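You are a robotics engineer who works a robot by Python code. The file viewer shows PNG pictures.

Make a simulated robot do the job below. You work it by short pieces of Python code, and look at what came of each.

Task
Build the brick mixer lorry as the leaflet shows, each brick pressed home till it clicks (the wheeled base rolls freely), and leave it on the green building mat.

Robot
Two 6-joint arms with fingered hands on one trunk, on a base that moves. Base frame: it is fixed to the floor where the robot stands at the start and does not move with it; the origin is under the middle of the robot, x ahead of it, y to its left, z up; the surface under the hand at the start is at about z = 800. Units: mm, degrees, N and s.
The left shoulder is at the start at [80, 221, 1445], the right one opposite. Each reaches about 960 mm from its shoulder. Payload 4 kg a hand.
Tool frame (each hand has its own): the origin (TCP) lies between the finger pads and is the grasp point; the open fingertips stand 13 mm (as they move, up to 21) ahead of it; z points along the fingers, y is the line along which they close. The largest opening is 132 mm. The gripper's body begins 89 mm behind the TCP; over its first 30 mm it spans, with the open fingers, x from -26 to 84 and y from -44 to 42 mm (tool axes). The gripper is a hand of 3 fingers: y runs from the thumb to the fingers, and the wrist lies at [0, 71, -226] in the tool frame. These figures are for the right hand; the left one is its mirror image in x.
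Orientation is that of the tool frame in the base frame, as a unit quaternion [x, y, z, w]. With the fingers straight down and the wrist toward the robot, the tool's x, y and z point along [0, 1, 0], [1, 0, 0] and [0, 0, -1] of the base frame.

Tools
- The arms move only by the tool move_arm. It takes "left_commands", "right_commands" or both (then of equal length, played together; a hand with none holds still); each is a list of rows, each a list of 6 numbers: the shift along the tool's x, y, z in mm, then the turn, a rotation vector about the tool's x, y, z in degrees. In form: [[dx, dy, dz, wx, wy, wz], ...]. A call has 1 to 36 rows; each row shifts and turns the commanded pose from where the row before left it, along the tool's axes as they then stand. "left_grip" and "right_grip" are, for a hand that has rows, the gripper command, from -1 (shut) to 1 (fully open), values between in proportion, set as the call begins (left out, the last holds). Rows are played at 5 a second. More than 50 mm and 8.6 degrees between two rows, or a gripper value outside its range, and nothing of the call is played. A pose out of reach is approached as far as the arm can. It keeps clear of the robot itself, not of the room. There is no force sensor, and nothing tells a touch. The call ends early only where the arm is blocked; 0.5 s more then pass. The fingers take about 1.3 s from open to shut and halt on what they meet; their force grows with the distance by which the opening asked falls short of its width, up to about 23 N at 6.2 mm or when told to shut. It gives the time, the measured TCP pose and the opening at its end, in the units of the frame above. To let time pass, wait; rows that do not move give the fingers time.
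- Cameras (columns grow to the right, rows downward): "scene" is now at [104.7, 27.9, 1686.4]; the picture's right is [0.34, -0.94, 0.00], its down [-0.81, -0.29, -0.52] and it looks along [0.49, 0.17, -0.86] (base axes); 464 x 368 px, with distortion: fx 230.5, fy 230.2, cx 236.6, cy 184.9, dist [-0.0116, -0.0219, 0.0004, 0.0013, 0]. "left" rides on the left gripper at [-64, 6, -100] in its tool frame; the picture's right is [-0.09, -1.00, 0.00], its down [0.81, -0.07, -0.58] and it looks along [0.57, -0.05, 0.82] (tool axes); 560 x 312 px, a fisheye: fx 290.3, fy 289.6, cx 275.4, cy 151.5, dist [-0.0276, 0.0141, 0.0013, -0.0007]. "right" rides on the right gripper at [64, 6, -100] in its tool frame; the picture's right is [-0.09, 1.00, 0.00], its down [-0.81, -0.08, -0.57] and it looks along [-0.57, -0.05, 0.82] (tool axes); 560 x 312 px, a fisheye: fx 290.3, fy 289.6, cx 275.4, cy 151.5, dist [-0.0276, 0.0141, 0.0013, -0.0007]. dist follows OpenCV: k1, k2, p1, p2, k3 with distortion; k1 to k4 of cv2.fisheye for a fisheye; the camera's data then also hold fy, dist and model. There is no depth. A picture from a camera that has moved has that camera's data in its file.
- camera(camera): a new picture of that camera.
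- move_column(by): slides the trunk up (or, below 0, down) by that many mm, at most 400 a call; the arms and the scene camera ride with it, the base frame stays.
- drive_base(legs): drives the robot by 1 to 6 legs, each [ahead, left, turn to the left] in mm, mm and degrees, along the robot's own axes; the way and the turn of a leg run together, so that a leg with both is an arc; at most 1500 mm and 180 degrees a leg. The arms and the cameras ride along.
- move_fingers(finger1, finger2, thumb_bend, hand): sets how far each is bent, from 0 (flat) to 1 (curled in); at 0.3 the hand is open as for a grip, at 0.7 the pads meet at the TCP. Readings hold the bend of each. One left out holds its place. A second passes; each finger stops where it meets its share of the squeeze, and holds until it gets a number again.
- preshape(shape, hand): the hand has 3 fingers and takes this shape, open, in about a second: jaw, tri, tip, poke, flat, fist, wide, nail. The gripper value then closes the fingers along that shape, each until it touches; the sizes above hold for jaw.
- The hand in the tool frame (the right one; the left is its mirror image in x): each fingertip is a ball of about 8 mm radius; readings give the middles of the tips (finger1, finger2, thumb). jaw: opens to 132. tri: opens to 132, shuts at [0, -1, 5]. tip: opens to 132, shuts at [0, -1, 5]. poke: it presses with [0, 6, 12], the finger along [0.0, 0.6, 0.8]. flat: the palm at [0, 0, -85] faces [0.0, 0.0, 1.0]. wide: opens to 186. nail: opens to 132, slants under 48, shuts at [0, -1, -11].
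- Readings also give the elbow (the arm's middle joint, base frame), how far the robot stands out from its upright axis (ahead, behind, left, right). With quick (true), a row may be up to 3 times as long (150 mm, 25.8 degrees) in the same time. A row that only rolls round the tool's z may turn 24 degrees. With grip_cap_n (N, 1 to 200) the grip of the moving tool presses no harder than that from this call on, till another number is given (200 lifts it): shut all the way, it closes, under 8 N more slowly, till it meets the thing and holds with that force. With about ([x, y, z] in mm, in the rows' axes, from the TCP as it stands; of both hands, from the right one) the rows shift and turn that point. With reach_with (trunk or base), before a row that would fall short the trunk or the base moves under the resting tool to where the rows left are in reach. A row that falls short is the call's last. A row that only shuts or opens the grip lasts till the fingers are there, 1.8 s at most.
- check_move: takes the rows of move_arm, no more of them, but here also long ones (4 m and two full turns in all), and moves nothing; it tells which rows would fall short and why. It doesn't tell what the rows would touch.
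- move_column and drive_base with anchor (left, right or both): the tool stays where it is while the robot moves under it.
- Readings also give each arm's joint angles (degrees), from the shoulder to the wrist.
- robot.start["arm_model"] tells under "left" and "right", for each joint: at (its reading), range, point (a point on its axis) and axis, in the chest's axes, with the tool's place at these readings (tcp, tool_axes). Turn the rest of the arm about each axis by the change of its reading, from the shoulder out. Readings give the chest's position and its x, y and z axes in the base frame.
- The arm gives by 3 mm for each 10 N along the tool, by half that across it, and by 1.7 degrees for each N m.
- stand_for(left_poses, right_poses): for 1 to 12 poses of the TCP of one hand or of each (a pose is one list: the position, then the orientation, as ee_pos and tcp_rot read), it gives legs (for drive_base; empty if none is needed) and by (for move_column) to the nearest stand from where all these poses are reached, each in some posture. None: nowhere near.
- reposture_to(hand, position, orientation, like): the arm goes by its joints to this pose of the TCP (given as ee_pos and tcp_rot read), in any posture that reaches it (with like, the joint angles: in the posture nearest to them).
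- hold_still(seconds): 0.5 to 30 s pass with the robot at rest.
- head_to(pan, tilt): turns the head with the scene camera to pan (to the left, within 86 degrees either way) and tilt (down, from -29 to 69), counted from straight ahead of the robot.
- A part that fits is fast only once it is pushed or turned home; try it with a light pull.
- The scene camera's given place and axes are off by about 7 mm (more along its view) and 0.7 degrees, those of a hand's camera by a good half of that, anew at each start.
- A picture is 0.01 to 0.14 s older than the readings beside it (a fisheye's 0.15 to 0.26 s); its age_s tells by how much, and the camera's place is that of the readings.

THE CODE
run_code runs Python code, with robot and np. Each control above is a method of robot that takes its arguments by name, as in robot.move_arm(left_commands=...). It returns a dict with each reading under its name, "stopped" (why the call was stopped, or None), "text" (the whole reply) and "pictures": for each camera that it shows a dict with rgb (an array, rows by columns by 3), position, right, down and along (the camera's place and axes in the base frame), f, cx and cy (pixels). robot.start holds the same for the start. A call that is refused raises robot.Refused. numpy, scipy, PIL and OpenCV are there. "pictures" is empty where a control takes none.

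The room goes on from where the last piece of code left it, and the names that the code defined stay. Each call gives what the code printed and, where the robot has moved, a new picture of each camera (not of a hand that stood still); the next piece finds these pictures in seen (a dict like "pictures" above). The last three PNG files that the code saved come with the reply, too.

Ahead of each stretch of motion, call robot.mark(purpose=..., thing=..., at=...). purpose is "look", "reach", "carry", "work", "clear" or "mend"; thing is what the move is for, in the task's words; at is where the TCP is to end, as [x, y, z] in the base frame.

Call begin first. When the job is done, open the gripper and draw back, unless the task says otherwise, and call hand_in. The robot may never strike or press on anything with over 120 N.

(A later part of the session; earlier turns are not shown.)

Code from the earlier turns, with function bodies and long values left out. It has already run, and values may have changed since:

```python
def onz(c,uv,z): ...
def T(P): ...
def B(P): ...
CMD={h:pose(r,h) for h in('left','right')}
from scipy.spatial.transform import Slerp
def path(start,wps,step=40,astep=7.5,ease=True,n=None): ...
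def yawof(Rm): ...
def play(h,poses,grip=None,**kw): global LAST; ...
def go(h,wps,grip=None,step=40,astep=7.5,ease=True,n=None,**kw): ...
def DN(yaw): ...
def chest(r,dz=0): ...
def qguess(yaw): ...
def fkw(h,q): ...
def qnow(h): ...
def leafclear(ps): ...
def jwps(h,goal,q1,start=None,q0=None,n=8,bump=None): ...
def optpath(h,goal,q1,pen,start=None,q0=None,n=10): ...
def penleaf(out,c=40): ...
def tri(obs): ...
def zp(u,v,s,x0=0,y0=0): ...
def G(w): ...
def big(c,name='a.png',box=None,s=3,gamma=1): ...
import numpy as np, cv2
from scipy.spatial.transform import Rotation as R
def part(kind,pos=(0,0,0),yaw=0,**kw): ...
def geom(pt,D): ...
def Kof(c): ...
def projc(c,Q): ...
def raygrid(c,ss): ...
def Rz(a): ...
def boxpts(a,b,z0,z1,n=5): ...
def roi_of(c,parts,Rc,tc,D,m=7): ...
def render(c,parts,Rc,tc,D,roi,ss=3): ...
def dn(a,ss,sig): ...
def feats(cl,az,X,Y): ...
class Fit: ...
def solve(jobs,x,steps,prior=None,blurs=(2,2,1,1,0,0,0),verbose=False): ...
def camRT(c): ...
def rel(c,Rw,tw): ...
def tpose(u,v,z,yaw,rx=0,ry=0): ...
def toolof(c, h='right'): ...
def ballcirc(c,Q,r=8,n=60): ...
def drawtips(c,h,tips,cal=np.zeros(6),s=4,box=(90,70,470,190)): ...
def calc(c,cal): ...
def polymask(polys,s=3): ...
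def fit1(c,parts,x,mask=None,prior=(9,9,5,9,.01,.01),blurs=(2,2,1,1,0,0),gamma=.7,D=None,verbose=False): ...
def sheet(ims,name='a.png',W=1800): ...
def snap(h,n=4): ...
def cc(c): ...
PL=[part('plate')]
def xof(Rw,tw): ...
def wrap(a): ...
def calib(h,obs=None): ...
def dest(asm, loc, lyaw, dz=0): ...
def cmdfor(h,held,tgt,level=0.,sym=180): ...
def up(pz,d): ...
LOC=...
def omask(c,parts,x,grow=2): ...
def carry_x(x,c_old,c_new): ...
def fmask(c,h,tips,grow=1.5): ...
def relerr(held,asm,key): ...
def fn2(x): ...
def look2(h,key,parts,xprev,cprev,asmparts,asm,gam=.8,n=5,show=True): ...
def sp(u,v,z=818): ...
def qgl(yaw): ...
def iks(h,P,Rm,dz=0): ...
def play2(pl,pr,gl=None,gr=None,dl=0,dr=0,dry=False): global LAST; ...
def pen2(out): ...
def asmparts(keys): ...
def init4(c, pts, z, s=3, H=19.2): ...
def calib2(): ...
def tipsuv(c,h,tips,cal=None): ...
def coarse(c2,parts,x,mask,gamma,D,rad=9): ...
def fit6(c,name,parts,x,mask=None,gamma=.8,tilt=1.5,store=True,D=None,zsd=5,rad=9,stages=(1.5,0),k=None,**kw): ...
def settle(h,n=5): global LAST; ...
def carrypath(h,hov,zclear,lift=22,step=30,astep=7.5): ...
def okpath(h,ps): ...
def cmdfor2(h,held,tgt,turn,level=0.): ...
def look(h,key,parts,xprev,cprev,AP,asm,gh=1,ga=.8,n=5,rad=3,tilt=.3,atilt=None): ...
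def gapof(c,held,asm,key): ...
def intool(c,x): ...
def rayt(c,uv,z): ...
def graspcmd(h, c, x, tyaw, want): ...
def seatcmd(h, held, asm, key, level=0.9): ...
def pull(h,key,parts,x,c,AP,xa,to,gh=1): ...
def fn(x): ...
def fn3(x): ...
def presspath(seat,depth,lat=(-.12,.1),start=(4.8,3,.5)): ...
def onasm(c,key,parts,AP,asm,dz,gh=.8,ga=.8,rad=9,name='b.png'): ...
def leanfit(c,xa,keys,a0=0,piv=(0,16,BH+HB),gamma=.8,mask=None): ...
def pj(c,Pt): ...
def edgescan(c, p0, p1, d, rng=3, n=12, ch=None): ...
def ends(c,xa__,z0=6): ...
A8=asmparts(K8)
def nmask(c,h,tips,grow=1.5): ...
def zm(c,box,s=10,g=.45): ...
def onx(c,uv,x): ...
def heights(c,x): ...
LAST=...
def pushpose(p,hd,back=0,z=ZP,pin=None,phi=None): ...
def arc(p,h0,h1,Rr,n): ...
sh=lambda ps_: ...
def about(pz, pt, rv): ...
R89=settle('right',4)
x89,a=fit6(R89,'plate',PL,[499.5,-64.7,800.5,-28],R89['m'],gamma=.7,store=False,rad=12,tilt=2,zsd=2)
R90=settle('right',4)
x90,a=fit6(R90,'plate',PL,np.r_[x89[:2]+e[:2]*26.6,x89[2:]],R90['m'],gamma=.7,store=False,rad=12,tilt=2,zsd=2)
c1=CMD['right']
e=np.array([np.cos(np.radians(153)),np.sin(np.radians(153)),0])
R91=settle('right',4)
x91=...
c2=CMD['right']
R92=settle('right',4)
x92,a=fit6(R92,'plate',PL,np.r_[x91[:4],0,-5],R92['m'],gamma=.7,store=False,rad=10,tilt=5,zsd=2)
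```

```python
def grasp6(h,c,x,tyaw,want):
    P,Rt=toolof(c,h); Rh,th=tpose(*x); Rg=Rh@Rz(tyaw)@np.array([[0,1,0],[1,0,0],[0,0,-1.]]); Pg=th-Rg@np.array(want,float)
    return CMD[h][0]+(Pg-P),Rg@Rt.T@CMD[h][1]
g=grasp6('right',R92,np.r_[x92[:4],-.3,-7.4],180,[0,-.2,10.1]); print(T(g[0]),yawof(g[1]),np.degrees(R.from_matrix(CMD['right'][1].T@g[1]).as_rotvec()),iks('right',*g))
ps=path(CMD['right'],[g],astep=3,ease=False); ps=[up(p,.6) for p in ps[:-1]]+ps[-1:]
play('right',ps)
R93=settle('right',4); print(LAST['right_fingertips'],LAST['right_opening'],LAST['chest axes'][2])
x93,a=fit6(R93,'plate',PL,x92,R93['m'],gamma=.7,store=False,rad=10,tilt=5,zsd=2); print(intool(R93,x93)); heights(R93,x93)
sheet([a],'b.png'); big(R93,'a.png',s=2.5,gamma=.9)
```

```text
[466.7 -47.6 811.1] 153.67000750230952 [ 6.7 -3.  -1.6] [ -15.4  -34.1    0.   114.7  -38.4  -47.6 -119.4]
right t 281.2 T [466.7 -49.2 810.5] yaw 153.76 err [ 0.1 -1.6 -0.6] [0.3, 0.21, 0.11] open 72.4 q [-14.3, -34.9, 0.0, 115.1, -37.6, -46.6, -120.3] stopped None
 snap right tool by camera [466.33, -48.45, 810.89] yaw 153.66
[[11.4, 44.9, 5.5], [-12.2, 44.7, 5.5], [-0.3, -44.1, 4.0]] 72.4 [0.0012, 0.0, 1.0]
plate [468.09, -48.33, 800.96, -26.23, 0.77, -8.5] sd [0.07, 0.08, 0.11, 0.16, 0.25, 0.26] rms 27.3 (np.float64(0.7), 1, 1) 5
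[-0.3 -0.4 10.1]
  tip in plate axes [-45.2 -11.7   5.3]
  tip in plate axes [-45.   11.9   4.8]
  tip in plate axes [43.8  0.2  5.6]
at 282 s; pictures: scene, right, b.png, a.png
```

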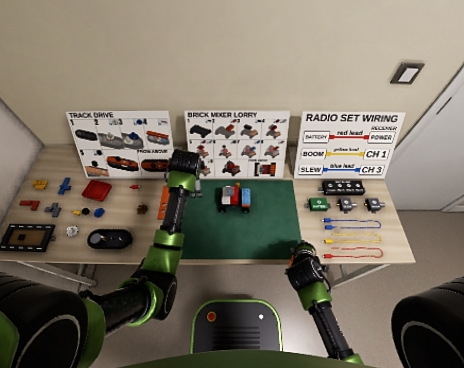

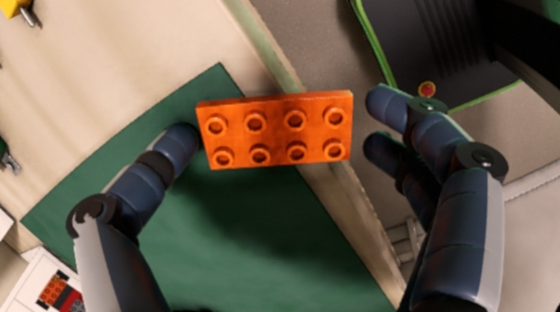

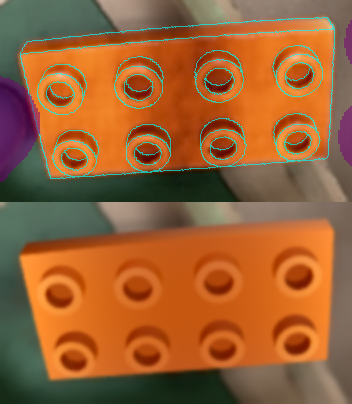

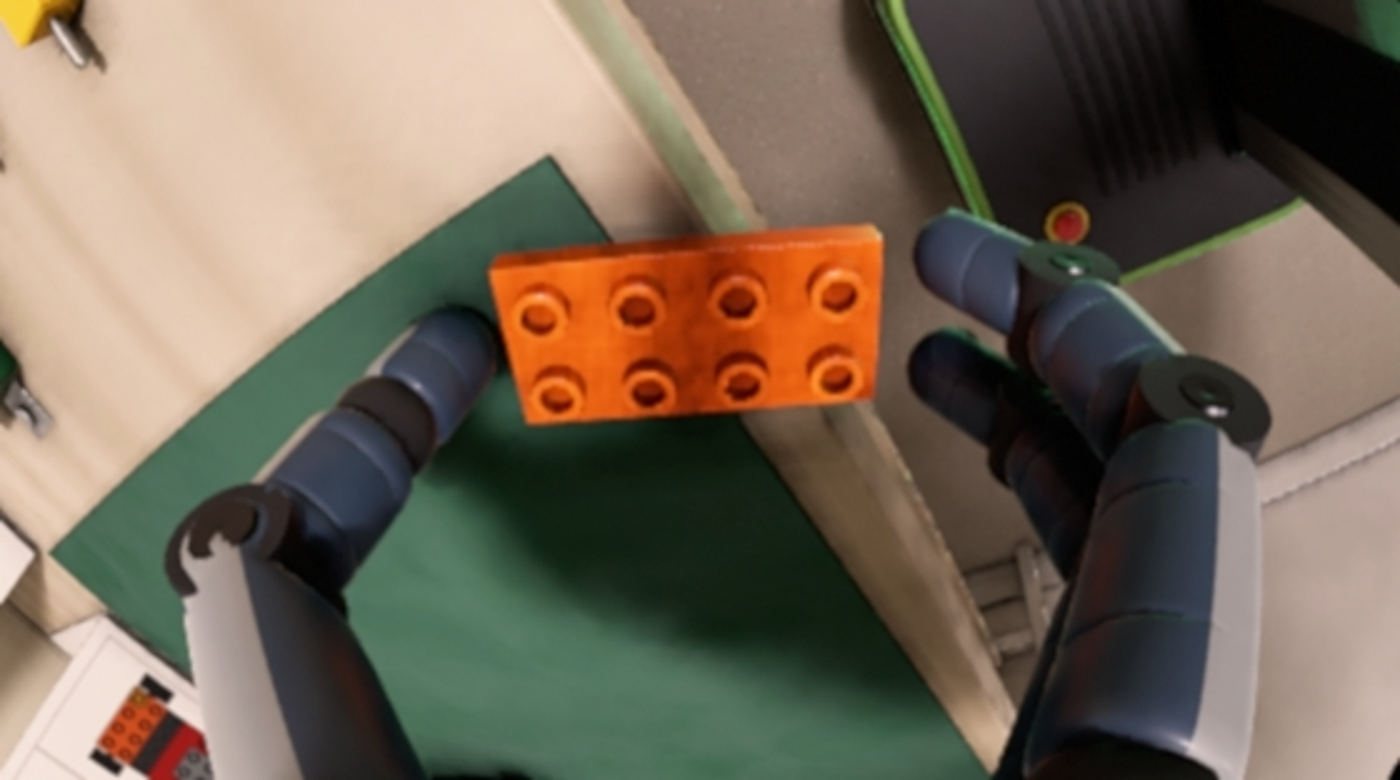

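```python
play('right',[CMD['right']],grip=-1,grip_cap_n=8)
R94=settle('right',4); print(LAST['right_fingertips'],LAST['right_opening'],LAST['chest axes'][2])
x94,a=fit6(R94,'plate',PL,x93,R94['m'],gamma=.7,store=False,rad=10,tilt=5,zsd=2); print(intool(R94,x94)); heights(R94,x94)
sheet([a],'b.png'); big(R94,'a.png',s=2.5,gamma=.9)
```

```text
right t 283.0 T [467.3 -48.  810.8] yaw 153.66 err [ 0.7 -0.4 -0.3] [0.35, 0.1, 0.02] open 59.9 q [-14.4, -34.8, 0.0, 115.2, -37.8, -46.6, -120.2] stopped None
 snap right tool by camera [466.75, -47.83, 810.15] yaw 153.77
[[11.7, 37.9, 4.6], [-11.9, 37.7, 4.9], [0.2, -38.3, 3.9]] 59.4 [0.0012, 0.0, 1.0]
plate [467.07, -47.27, 800.01, -25.63, 0.64, -8.04] sd [0.09, 0.09, 0.14, 0.2, 0.27, 0.31] rms 28.8 (np.float64(0.72), 4, 0) 5
[-0.1  1.2 10.1]
  tip in plate axes [-36.8 -11.5   5.8]
  tip in plate axes [-36.4  12.1   5.1]
  tip in plate axes [39.5 -0.4  6.1]
at 284 s; pictures: scene, right, b.png, a.png
```

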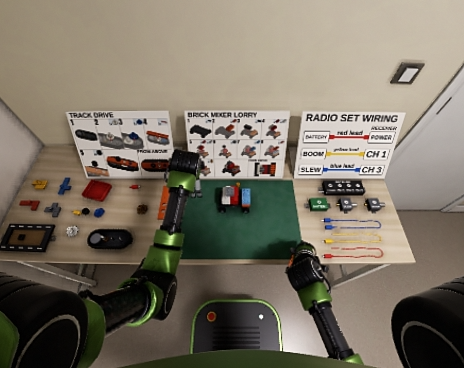

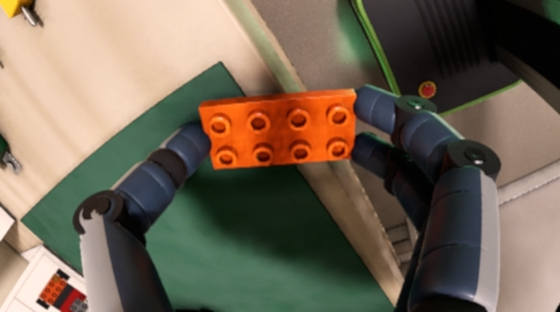

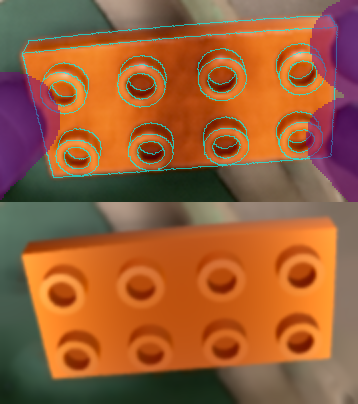

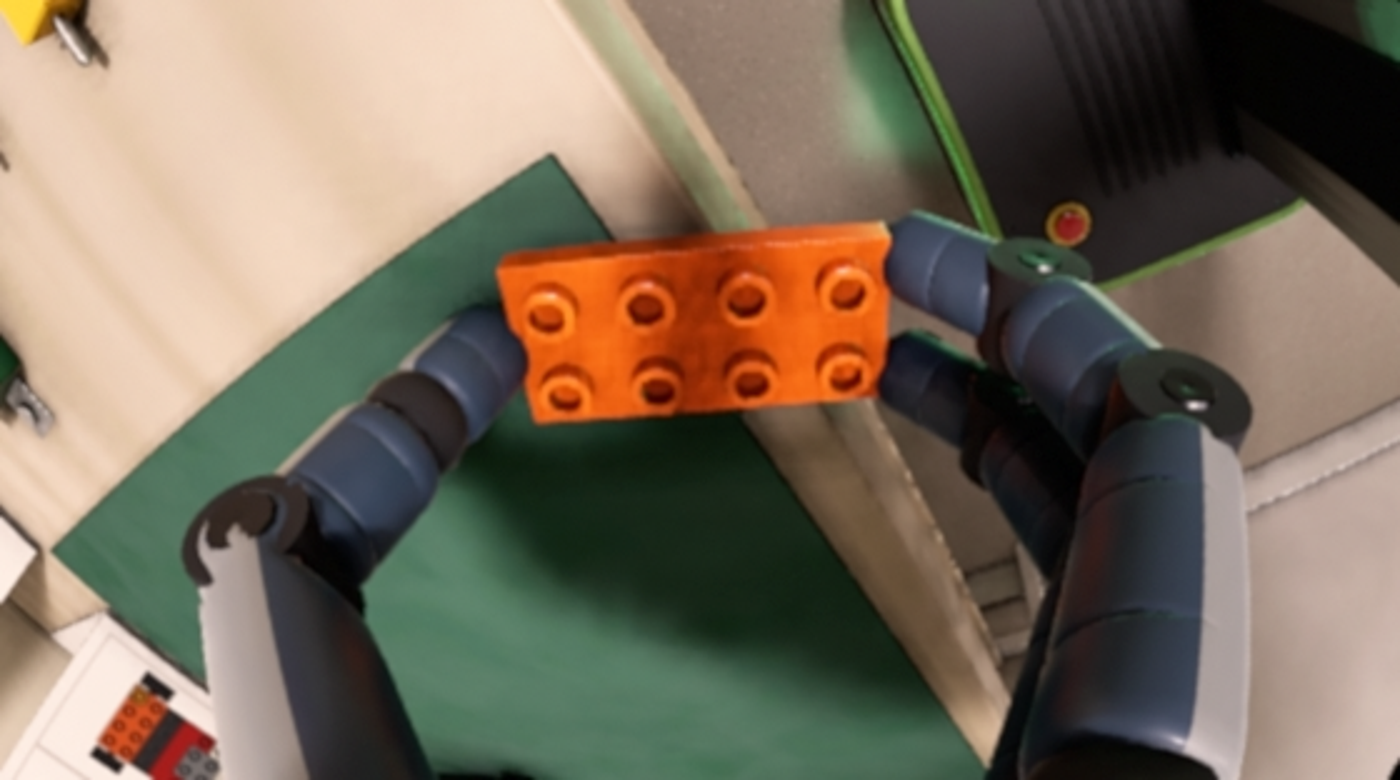

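```python
c1=CMD['right']; robot.mark(purpose='carry',thing='orange 2x4 plate',at=B([708,129.5,882]).tolist())
lvR=DN(155); sl=Slerp([0,1],R.from_matrix([c1[1],lvR])); ps=[(c1[0]+B(d),sl(s).as_matrix()) for d,s in (([1.5,0,3],.25),([4,0,7],.6),([9,2,11],1),([24,8,14],1),([42,18,16],1))]
play('right',ps)
R95=settle('right',4); print(LAST['right_fingertips'],LAST['right_opening'],LAST['chest axes'][2])
x95,a=fit6(R95,'plate',PL,carry_x(x94,R94,R95),R95['m'],gamma=.7,store=False,rad=10,tilt=5,zsd=4); print(intool(R95,x95)); heights(R95,x95)
sheet([a],'b.png'); big(R95,'a.png',s=2.5,gamma=.9)
```

```text
right t 285.1 T [508.  -31.4 827.3] yaw 154.95 err [-0.7 -1.8  0.2] [0.2, 0.36, -0.05] open 59.3 q [-13.6, -24.6, 0.0, 114.1, -27.4, -59.7, -133.7] stopped None
 snap right tool by camera [510.05, -30.77, 825.67] yaw 154.88
[[11.7, 37.9, 4.6], [-11.9, 37.7, 4.9], [0.2, -38.3, 3.9]] 59.3 [0.0016, 0.0001, 1.0]
plate [508.72, -30.13, 815.72, -24.85, 1.29, -0.12] sd [0.05, 0.07, 0.11, 0.12, 0.17, 0.21] rms 23.5 (np.float64(0.73), 0, 0) 4
[ 0.   1.4 10. ]
  tip in plate axes [-36.6 -11.4   5.7]
  tip in plate axes [-36.3  12.2   4.9]
  tip in plate axes [39.7 -0.3  5.9]
at 286 s; pictures: scene, right, b.png, a.png
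```

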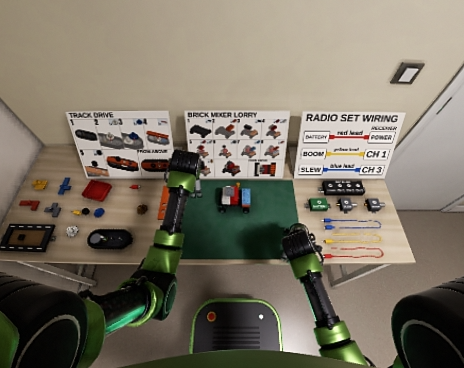

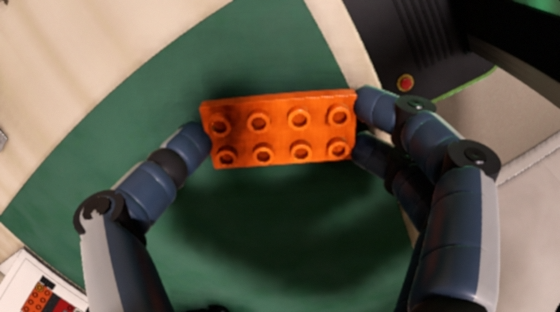

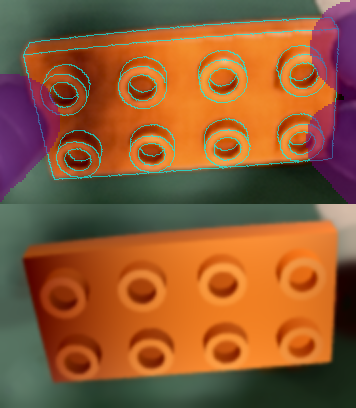

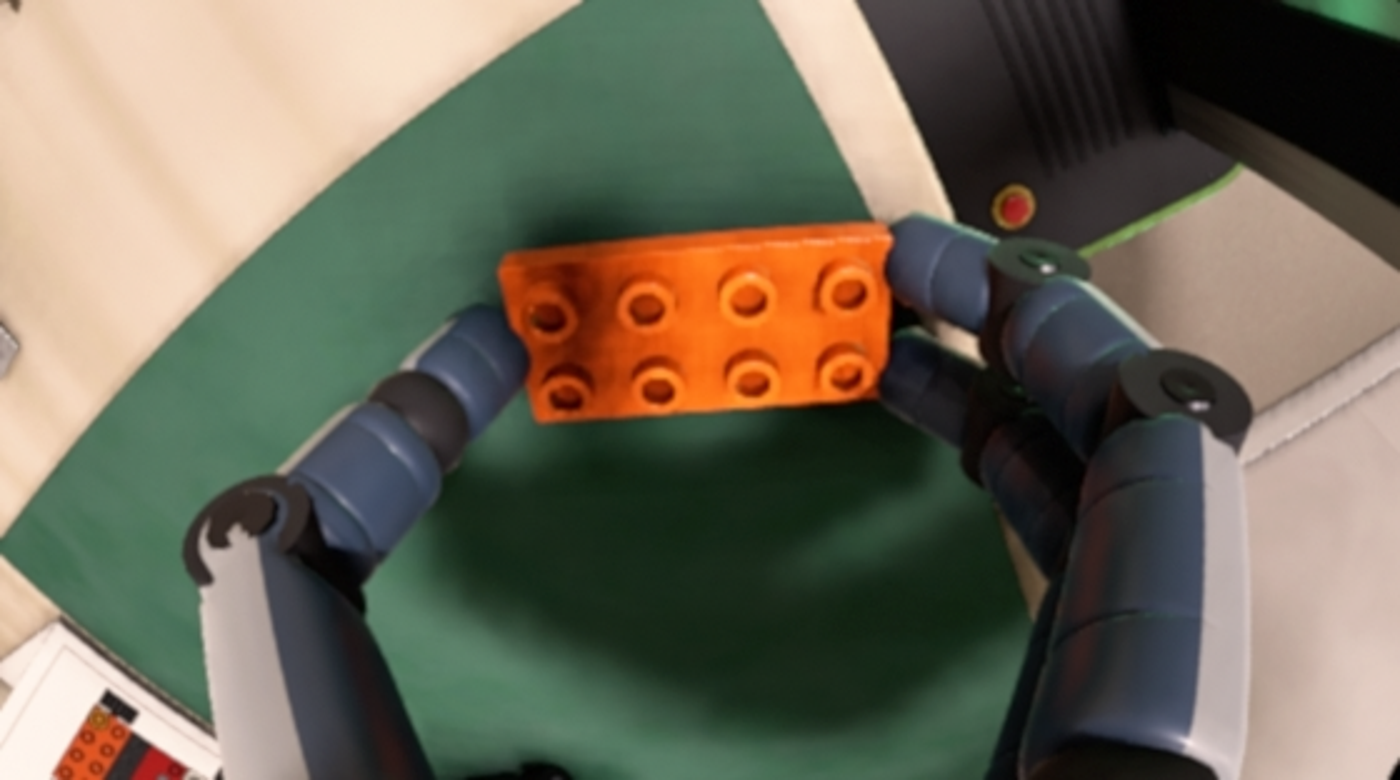

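```python
xa_=np.array([708.5,177.5,823.6,89.6])
tg=dest(xa_,*LOC['plate']); print(tg)
seat=cmdfor2('right',np.r_[x95[:4],x95[4]-.4,x95[5]+.5],tg,25,level=1); hov=up(seat,10); print(T(hov[0]),yawof(hov[1]))
c0=CMD['right']; sl=Slerp([0,1],R.from_matrix([c0[1],hov[1]]))
ps=path(c0,[(B([590,15,868]),sl(.4).as_matrix()),(B([680,82,902]),sl(.9).as_matrix()),(hov[0]+B([-2,-8,6]),hov[1]),hov],step=32)
if okpath('right',ps):
    robot.mark(purpose='carry',thing='orange 2x4 plate',at=seat[0].tolist())
    play('right',ps)
    R96,x96,xa96=look('right','plate',PL,x95,R95,A8,np.r_[xa_,0,0],gh=.7,ga=.7)
    print(intool(R96,x96)); gapof(R96,x96,xa96,'plate')
```

```text
[708.2 129.5 871.6 179.6]
[707.7 130.1 893. ] -180.54813279816506
10 rows; bad [] J6 min -68.0 J7 max 155.0
right t 288.2 T [709.1 126.9 891.8] yaw -180.69 err [ 1.4 -3.2 -1.2] [0.22, 0.35, -0.14] open 59.3 q [-24.3, 9.9, 0.0, 91.5, -18.0, -64.8, -152.9] stopped None
 snap right tool by camera [710.15, 127.81, 891.12] yaw -180.70
held [709.02, 127.74, 881.03, -0.78, 0.46, -1.47] sd [0.03, 0.06, 0.09, 0.09, 0.14, 0.16] rms 19.7 (np.float64(0.72), 0, 0) 4
asm [708.74, 178.58, 823.8, 89.56, -0.29, -0.22] sd [0.05, 0.04, 0.04, 0.04, 0.06, 0.06] rms 13.4 (np.float64(0.72), 0, 2) 4
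in base axes (x to rear, y to robot): off [-3.12, -0.89, 8.96] yaw -0.35 tilt [-1.25, -0.76]
lean [0.0022, 0.0007, 1.0]
[ 0.   1.2 10.1]
gap with the depth bias taken out 4.79 rest [-0.26, -1.11]
at 289 s; pictures: scene, right, b.png, a.png
```

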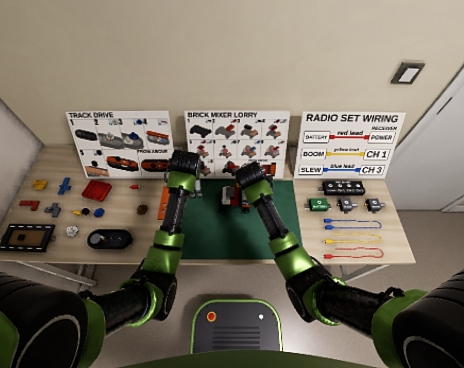

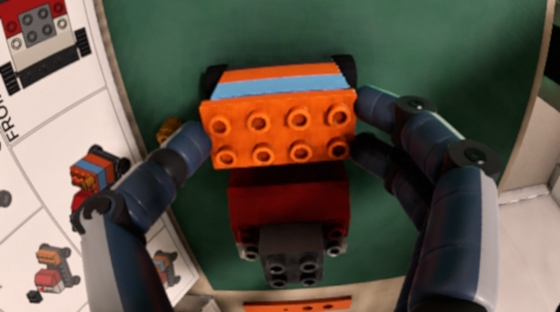

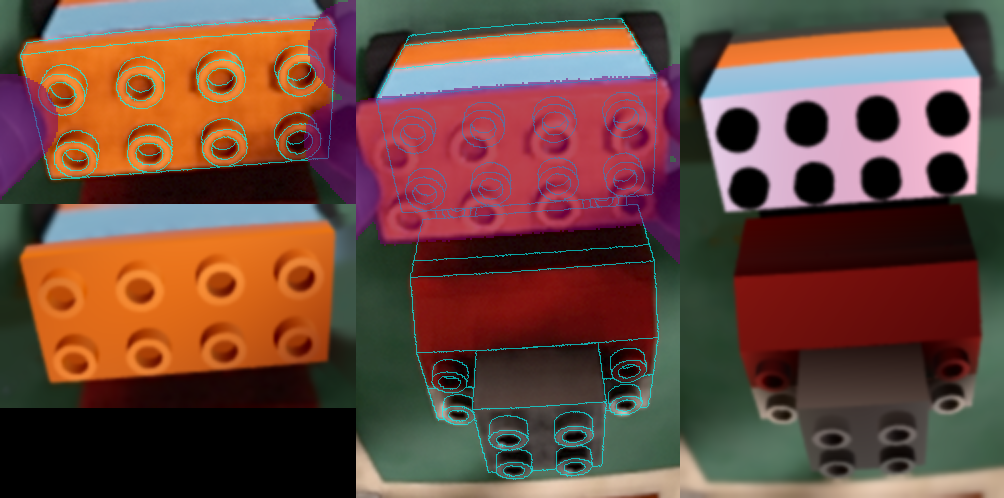

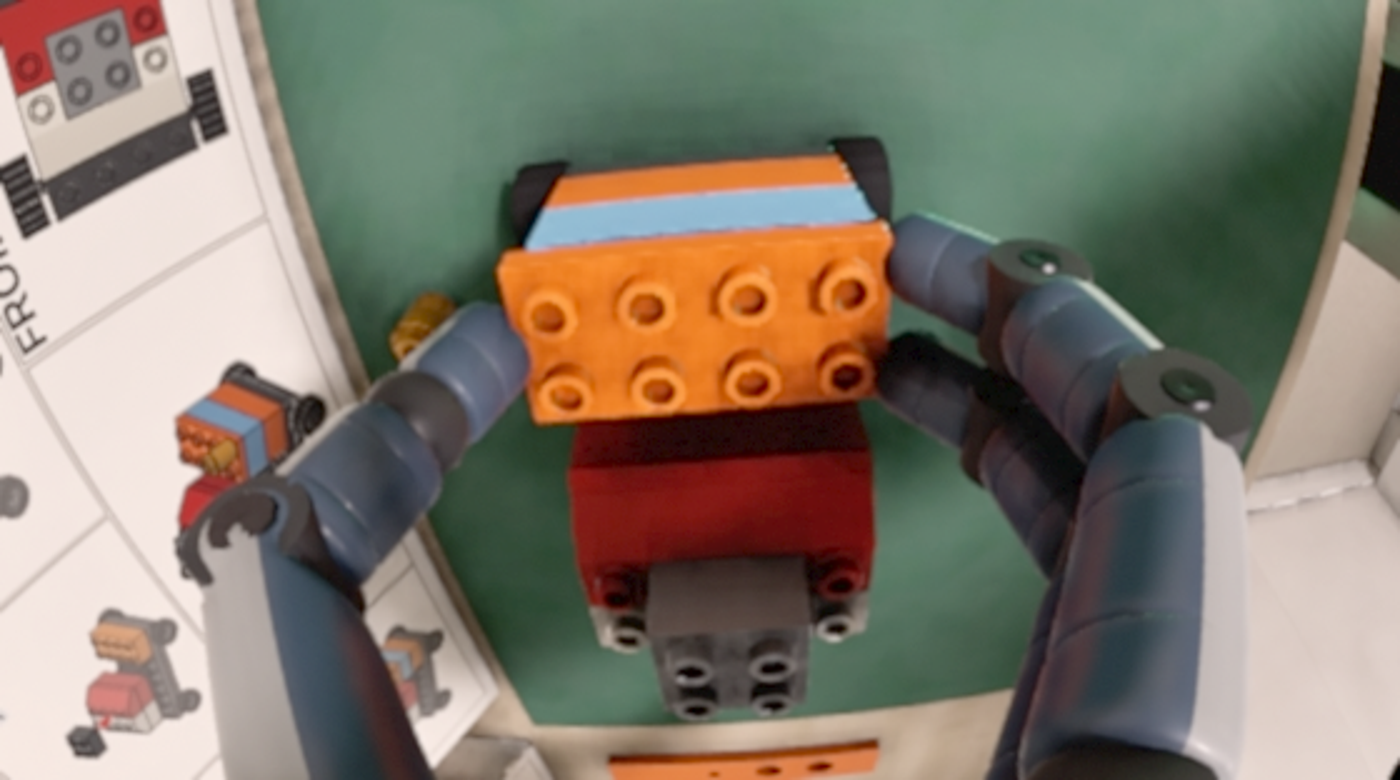

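```python
seat=seatcmd('right',x96,xa96,'plate',level=.65)
go('right',[up(seat,[0,.2,5.6])],step=5,ease=False)
R97,x97,xa97=look('right','plate',PL,x96,R96,A8,xa96,gh=.7,ga=.7); gapof(R97,x97,xa97,'plate'); print(intool(R97,x97))
big(R97,'c.png',box=(180,40,400,190),s=6,gamma=1)
```

```text
right t 289.4 T [708.5 132.  888. ] yaw -180.12 err [ 1.5 -1.5 -1.6] [0.27, 0.07, 0.09] open 59.3 q [-24.8, 10.4, 0.0, 90.3, -18.2, -64.9, -152.9] stopped None
 snap right tool by camera [709.95, 131.46, 887.4] yaw -180.21
held [708.73, 131.24, 877.38, -0.28, -0.07, -1.01] sd [0.03, 0.06, 0.09, 0.09, 0.15, 0.16] rms 19.8 (np.float64(0.73), 0, 0) 3
asm [708.8, 178.17, 822.94, 89.59, -0.32, -0.12] sd [0.05, 0.04, 0.04, 0.03, 0.06, 0.05] rms 14.2 (np.float64(0.7), 0, -1) 4
in base axes (x to rear, y to robot): off [0.77, -0.37, 6.18] yaw 0.13 tilt [-0.89, -0.26]
lean [0.0022, 0.0007, 1.0]
gap with the depth bias taken out 7.28 rest [0.03, -0.33]
[ 0.1  1.2 10. ]
at 290 s; pictures: scene, right, b.png, a.png, c.png
```

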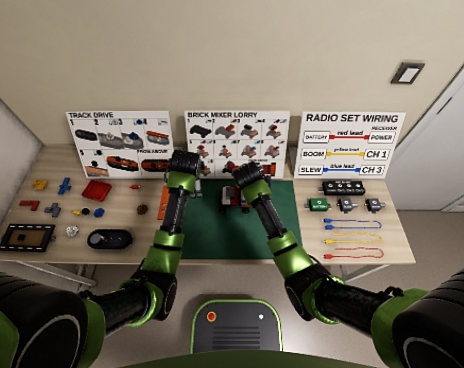

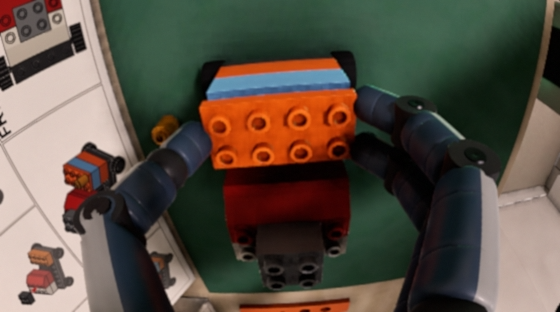

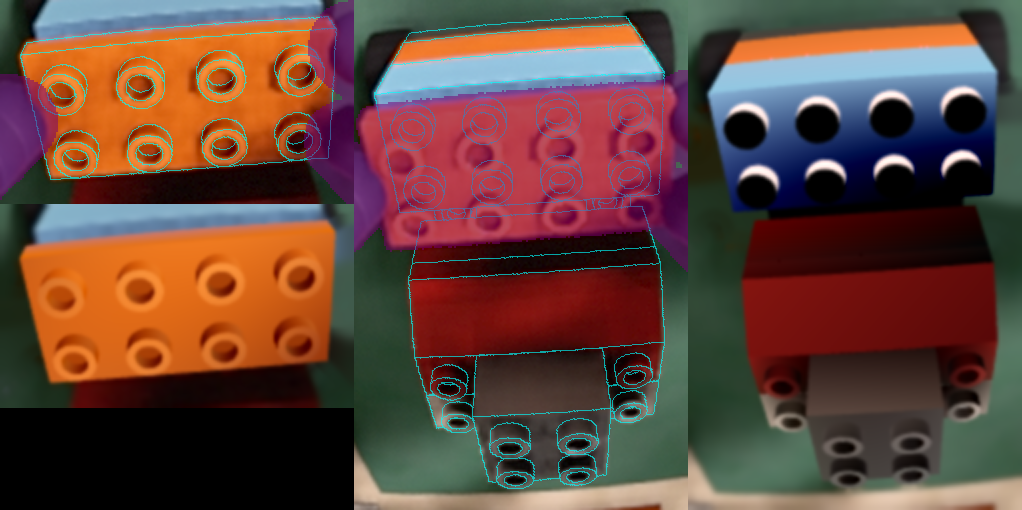

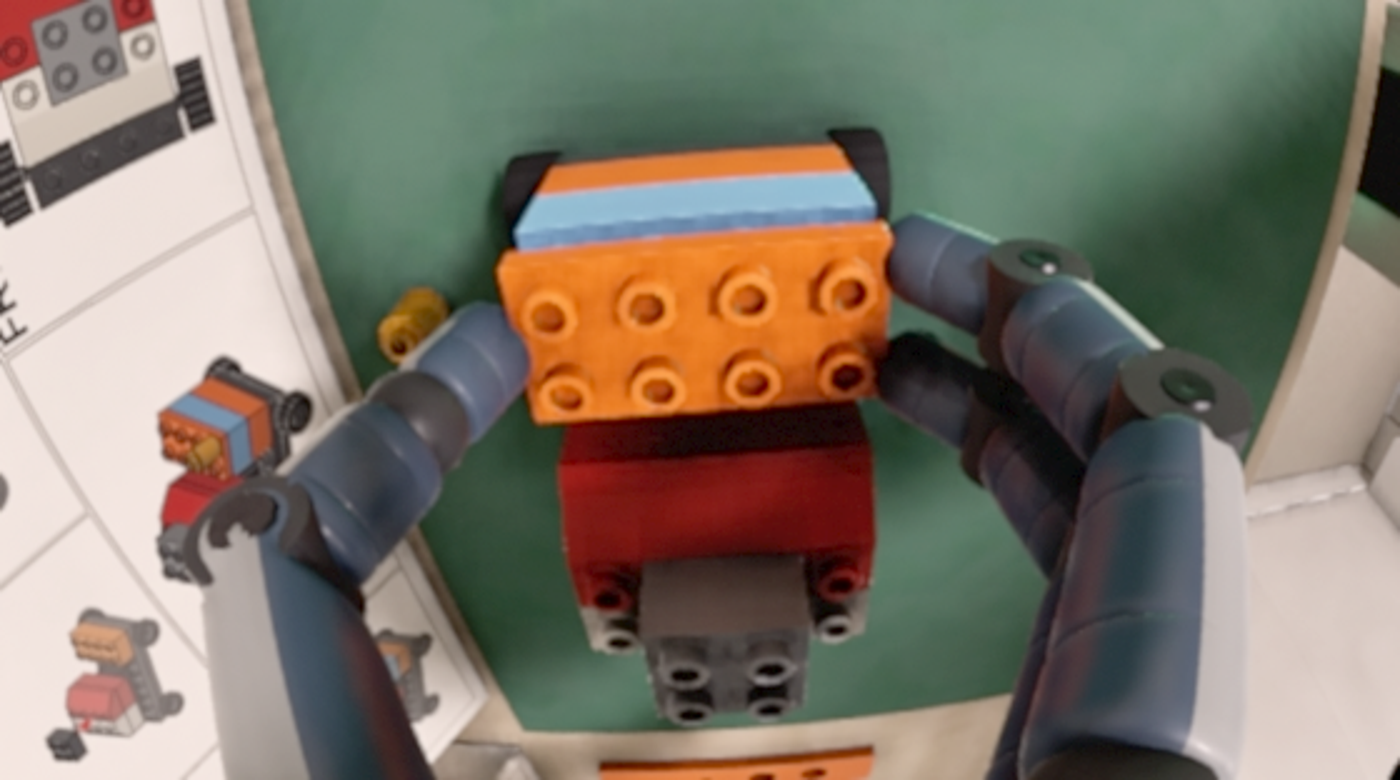

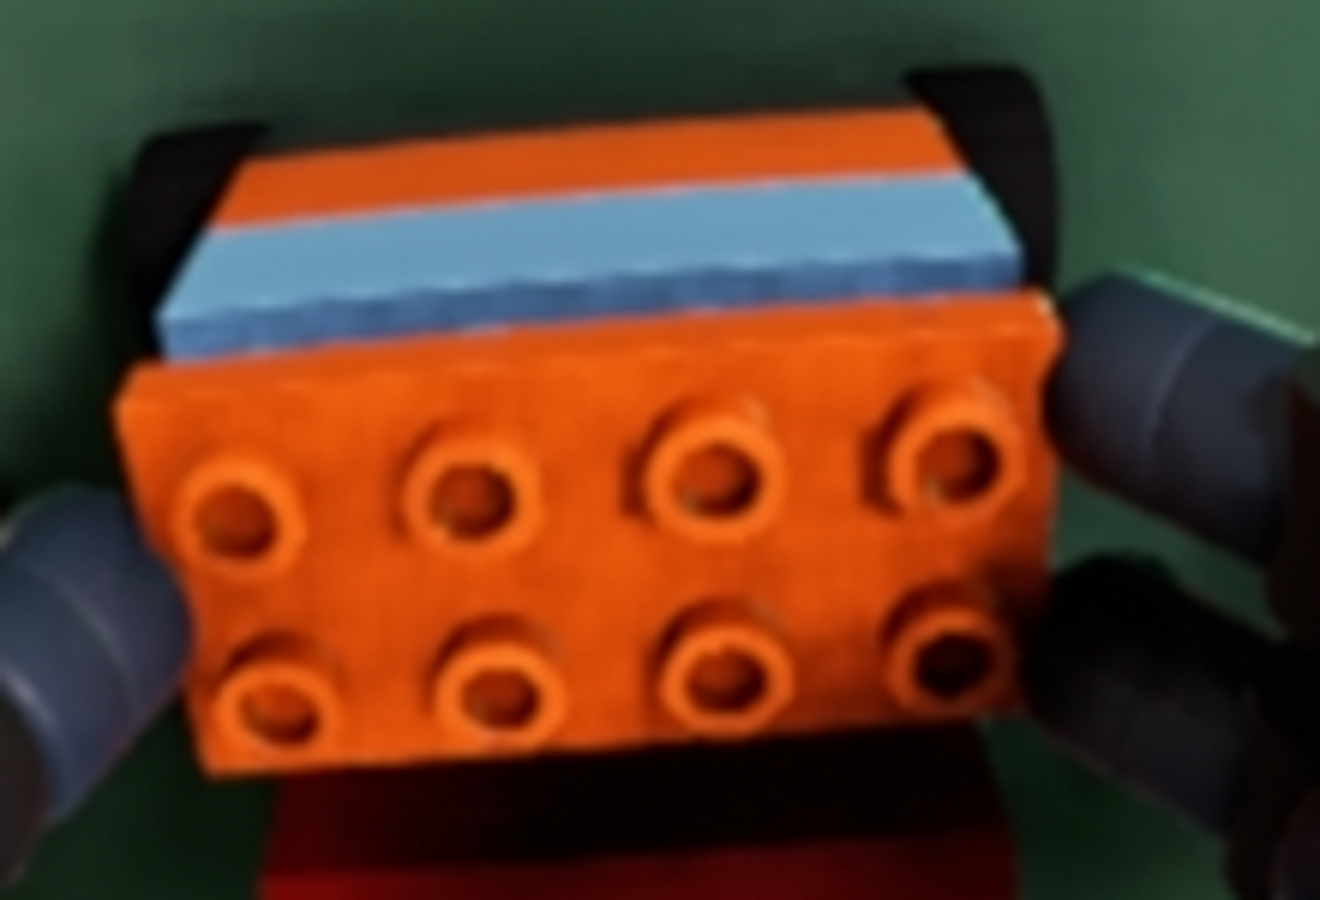

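```python
c1=CMD['right']; t1=(c1[0]+B([-.6,-.6,-1.8]),R.from_rotvec(B([0,np.radians(.4),0])).as_matrix()@c1[1])
play('right',[t1],grip=-1,grip_cap_n=14)
R98,x98,xa98=look('right','plate',PL,x97,R97,A8,xa97,gh=.7,ga=.7); gapof(R98,x98,xa98,'plate'); print(intool(R98,x98)); heights(R98,x98)
big(R98,'c.png',box=(180,40,400,190),s=6,gamma=1)
```

```text
right t 290.5 T [707.8 129.5 886.5] yaw -180.13 err [ 1.3 -3.4 -1.3] [0.24, 0.24, 0.08] open 58.6 q [-24.6, 10.5, 0.0, 90.1, -17.8, -65.1, -153.2] stopped None
 snap right tool by camera [709.51, 130.09, 886.44] yaw -180.25
held [707.85, 129.83, 876.61, -0.38, -0.09, -0.99] sd [0.04, 0.07, 0.1, 0.1, 0.16, 0.18] rms 20.5 (np.float64(0.7), 1, 0) 5
asm [709.65, 178.36, 823.72, 89.5, -0.54, -0.18] sd [0.05, 0.04, 0.03, 0.04, 0.06, 0.06] rms 13.9 (np.float64(0.69), -1, 2) 4
in base axes (x to rear, y to robot): off [-1.04, 1.21, 4.44] yaw 0.12 tilt [-0.81, -0.46]
lean [0.0022, 0.0007, 1.0]
gap with the depth bias taken out 2.94 rest [-0.03, 1.18]
[0.1 1.5 9.9]
  tip in plate axes [-36.2 -11.6   6.5]
  tip in plate axes [-36.   12.    5.8]
  tip in plate axes [38.1  0.5  5.8]
at 291 s; pictures: scene, b.png, a.png, c.png
```

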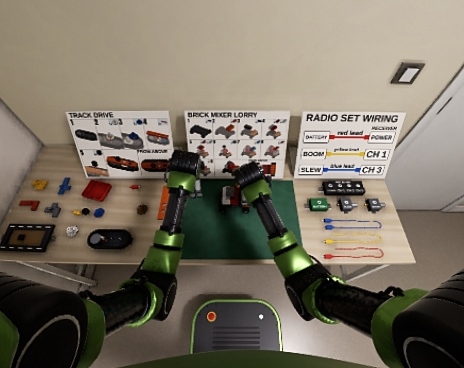

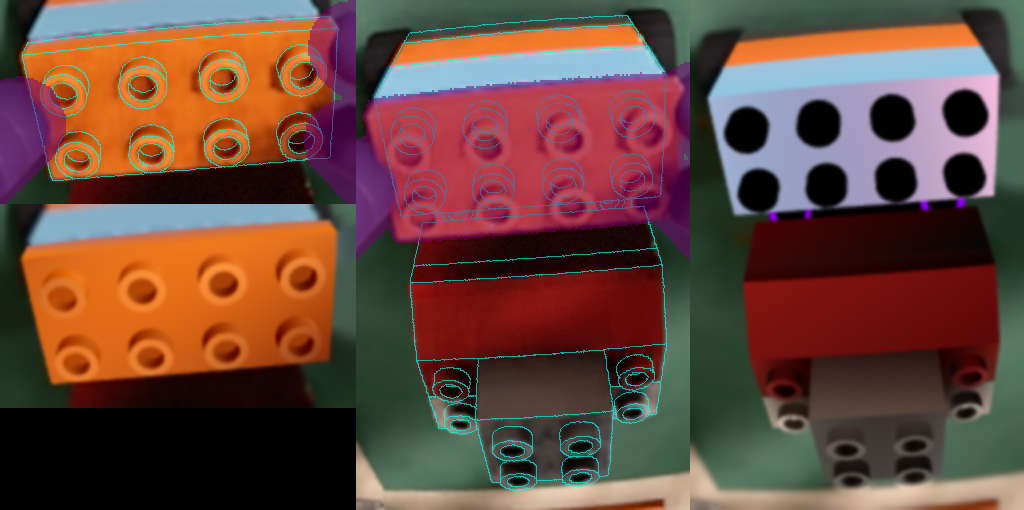

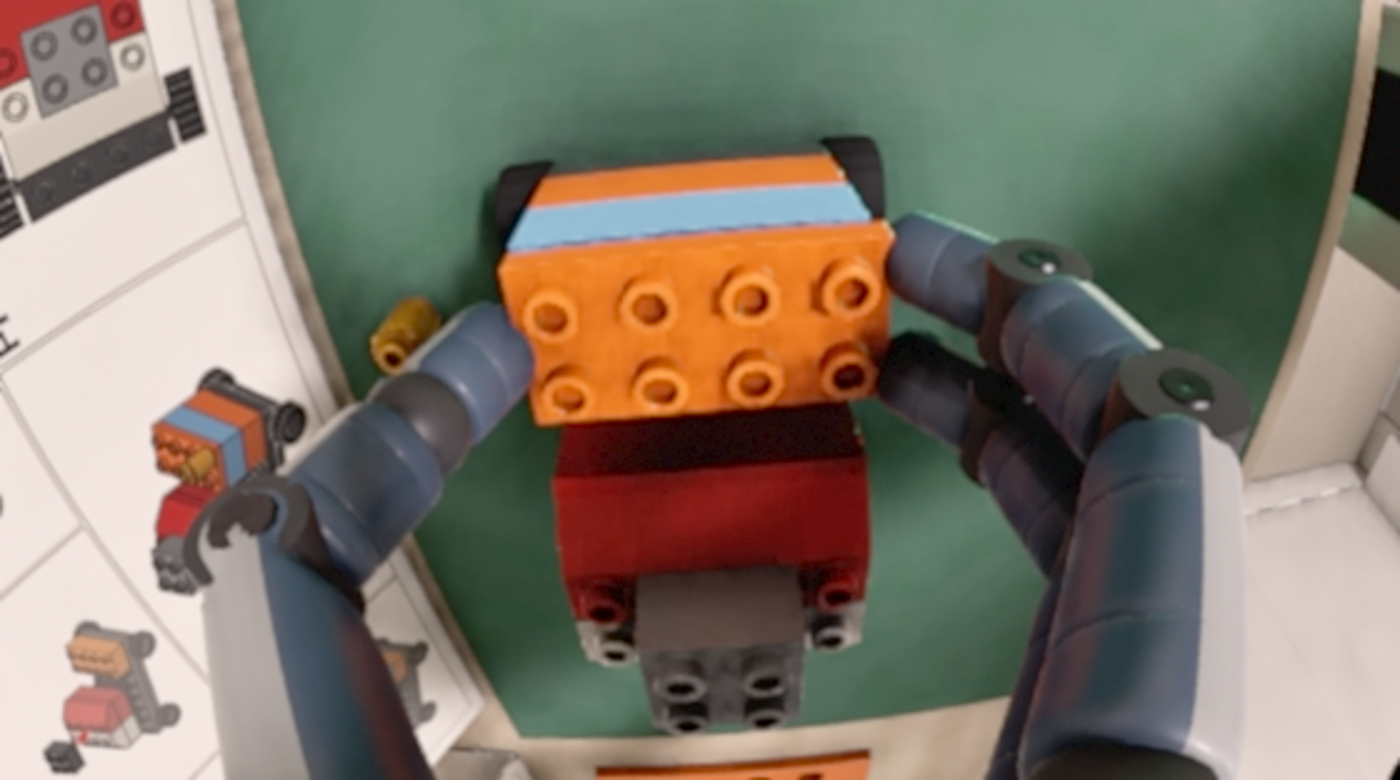

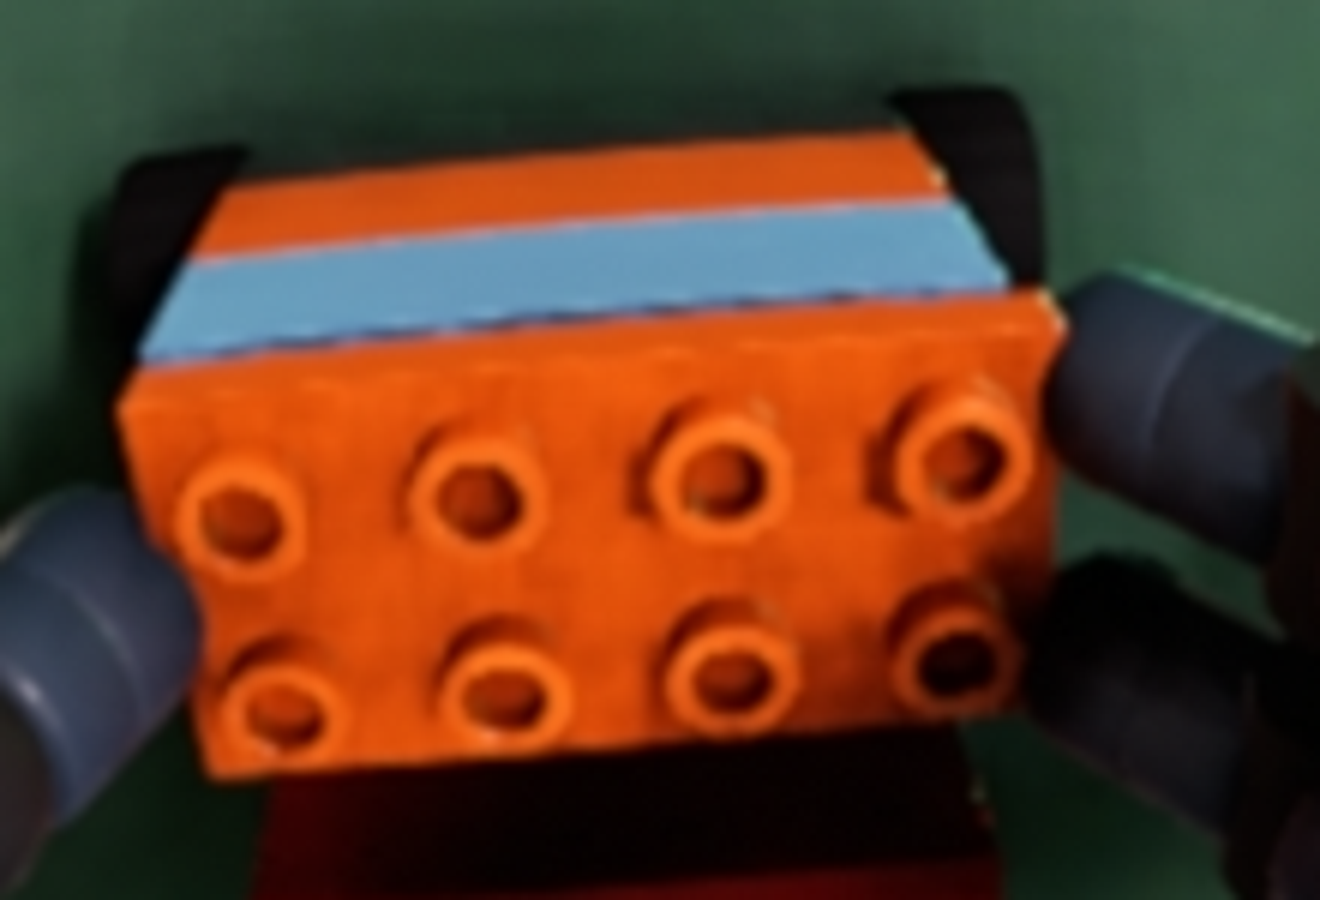

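```python
play('right',[up(CMD['right'],[1.2,1.2,.2])])
R99,x99,xa99=look('right','plate',PL,x98,R98,A8,xa98,gh=.7,ga=.7); gapof(R99,x99,xa99,'plate'); print(intool(R99,x99))
big(R99,'c.png',box=(180,40,400,190),s=6,gamma=1)
```

```text
right t 291.7 T [710.  131.4 885.8] yaw -180.13 err [ 2.3 -2.6 -2.2] [0.24, 0.24, 0.08] open 58.5 q [-24.7, 10.7, 0.0, 89.7, -17.9, -65.0, -153.1] stopped None
 snap right tool by camera [709.94, 130.71, 885.74] yaw -180.24
held [708.28, 130.55, 875.79, -0.33, 0.03, -0.94] sd [0.03, 0.06, 0.09, 0.09, 0.15, 0.17] rms 20.2 (np.float64(0.72), 0, 0) 5
asm [709.21, 177.45, 823.17, 89.62, -0.68, -0.03] sd [0.05, 0.04, 0.03, 0.04, 0.06, 0.05] rms 14.0 (np.float64(0.7), 1, -2) 4
in base axes (x to rear, y to robot): off [0.47, 0.59, 4.06] yaw 0.03 tilt [-0.9, -0.72]
lean [0.0022, 0.0007, 1.0]
gap with the depth bias taken out 4.68 rest [0.05, 0.61]
[ 0.   1.5 10. ]
at 292 s; pictures: scene, b.png, a.png, c.png
```

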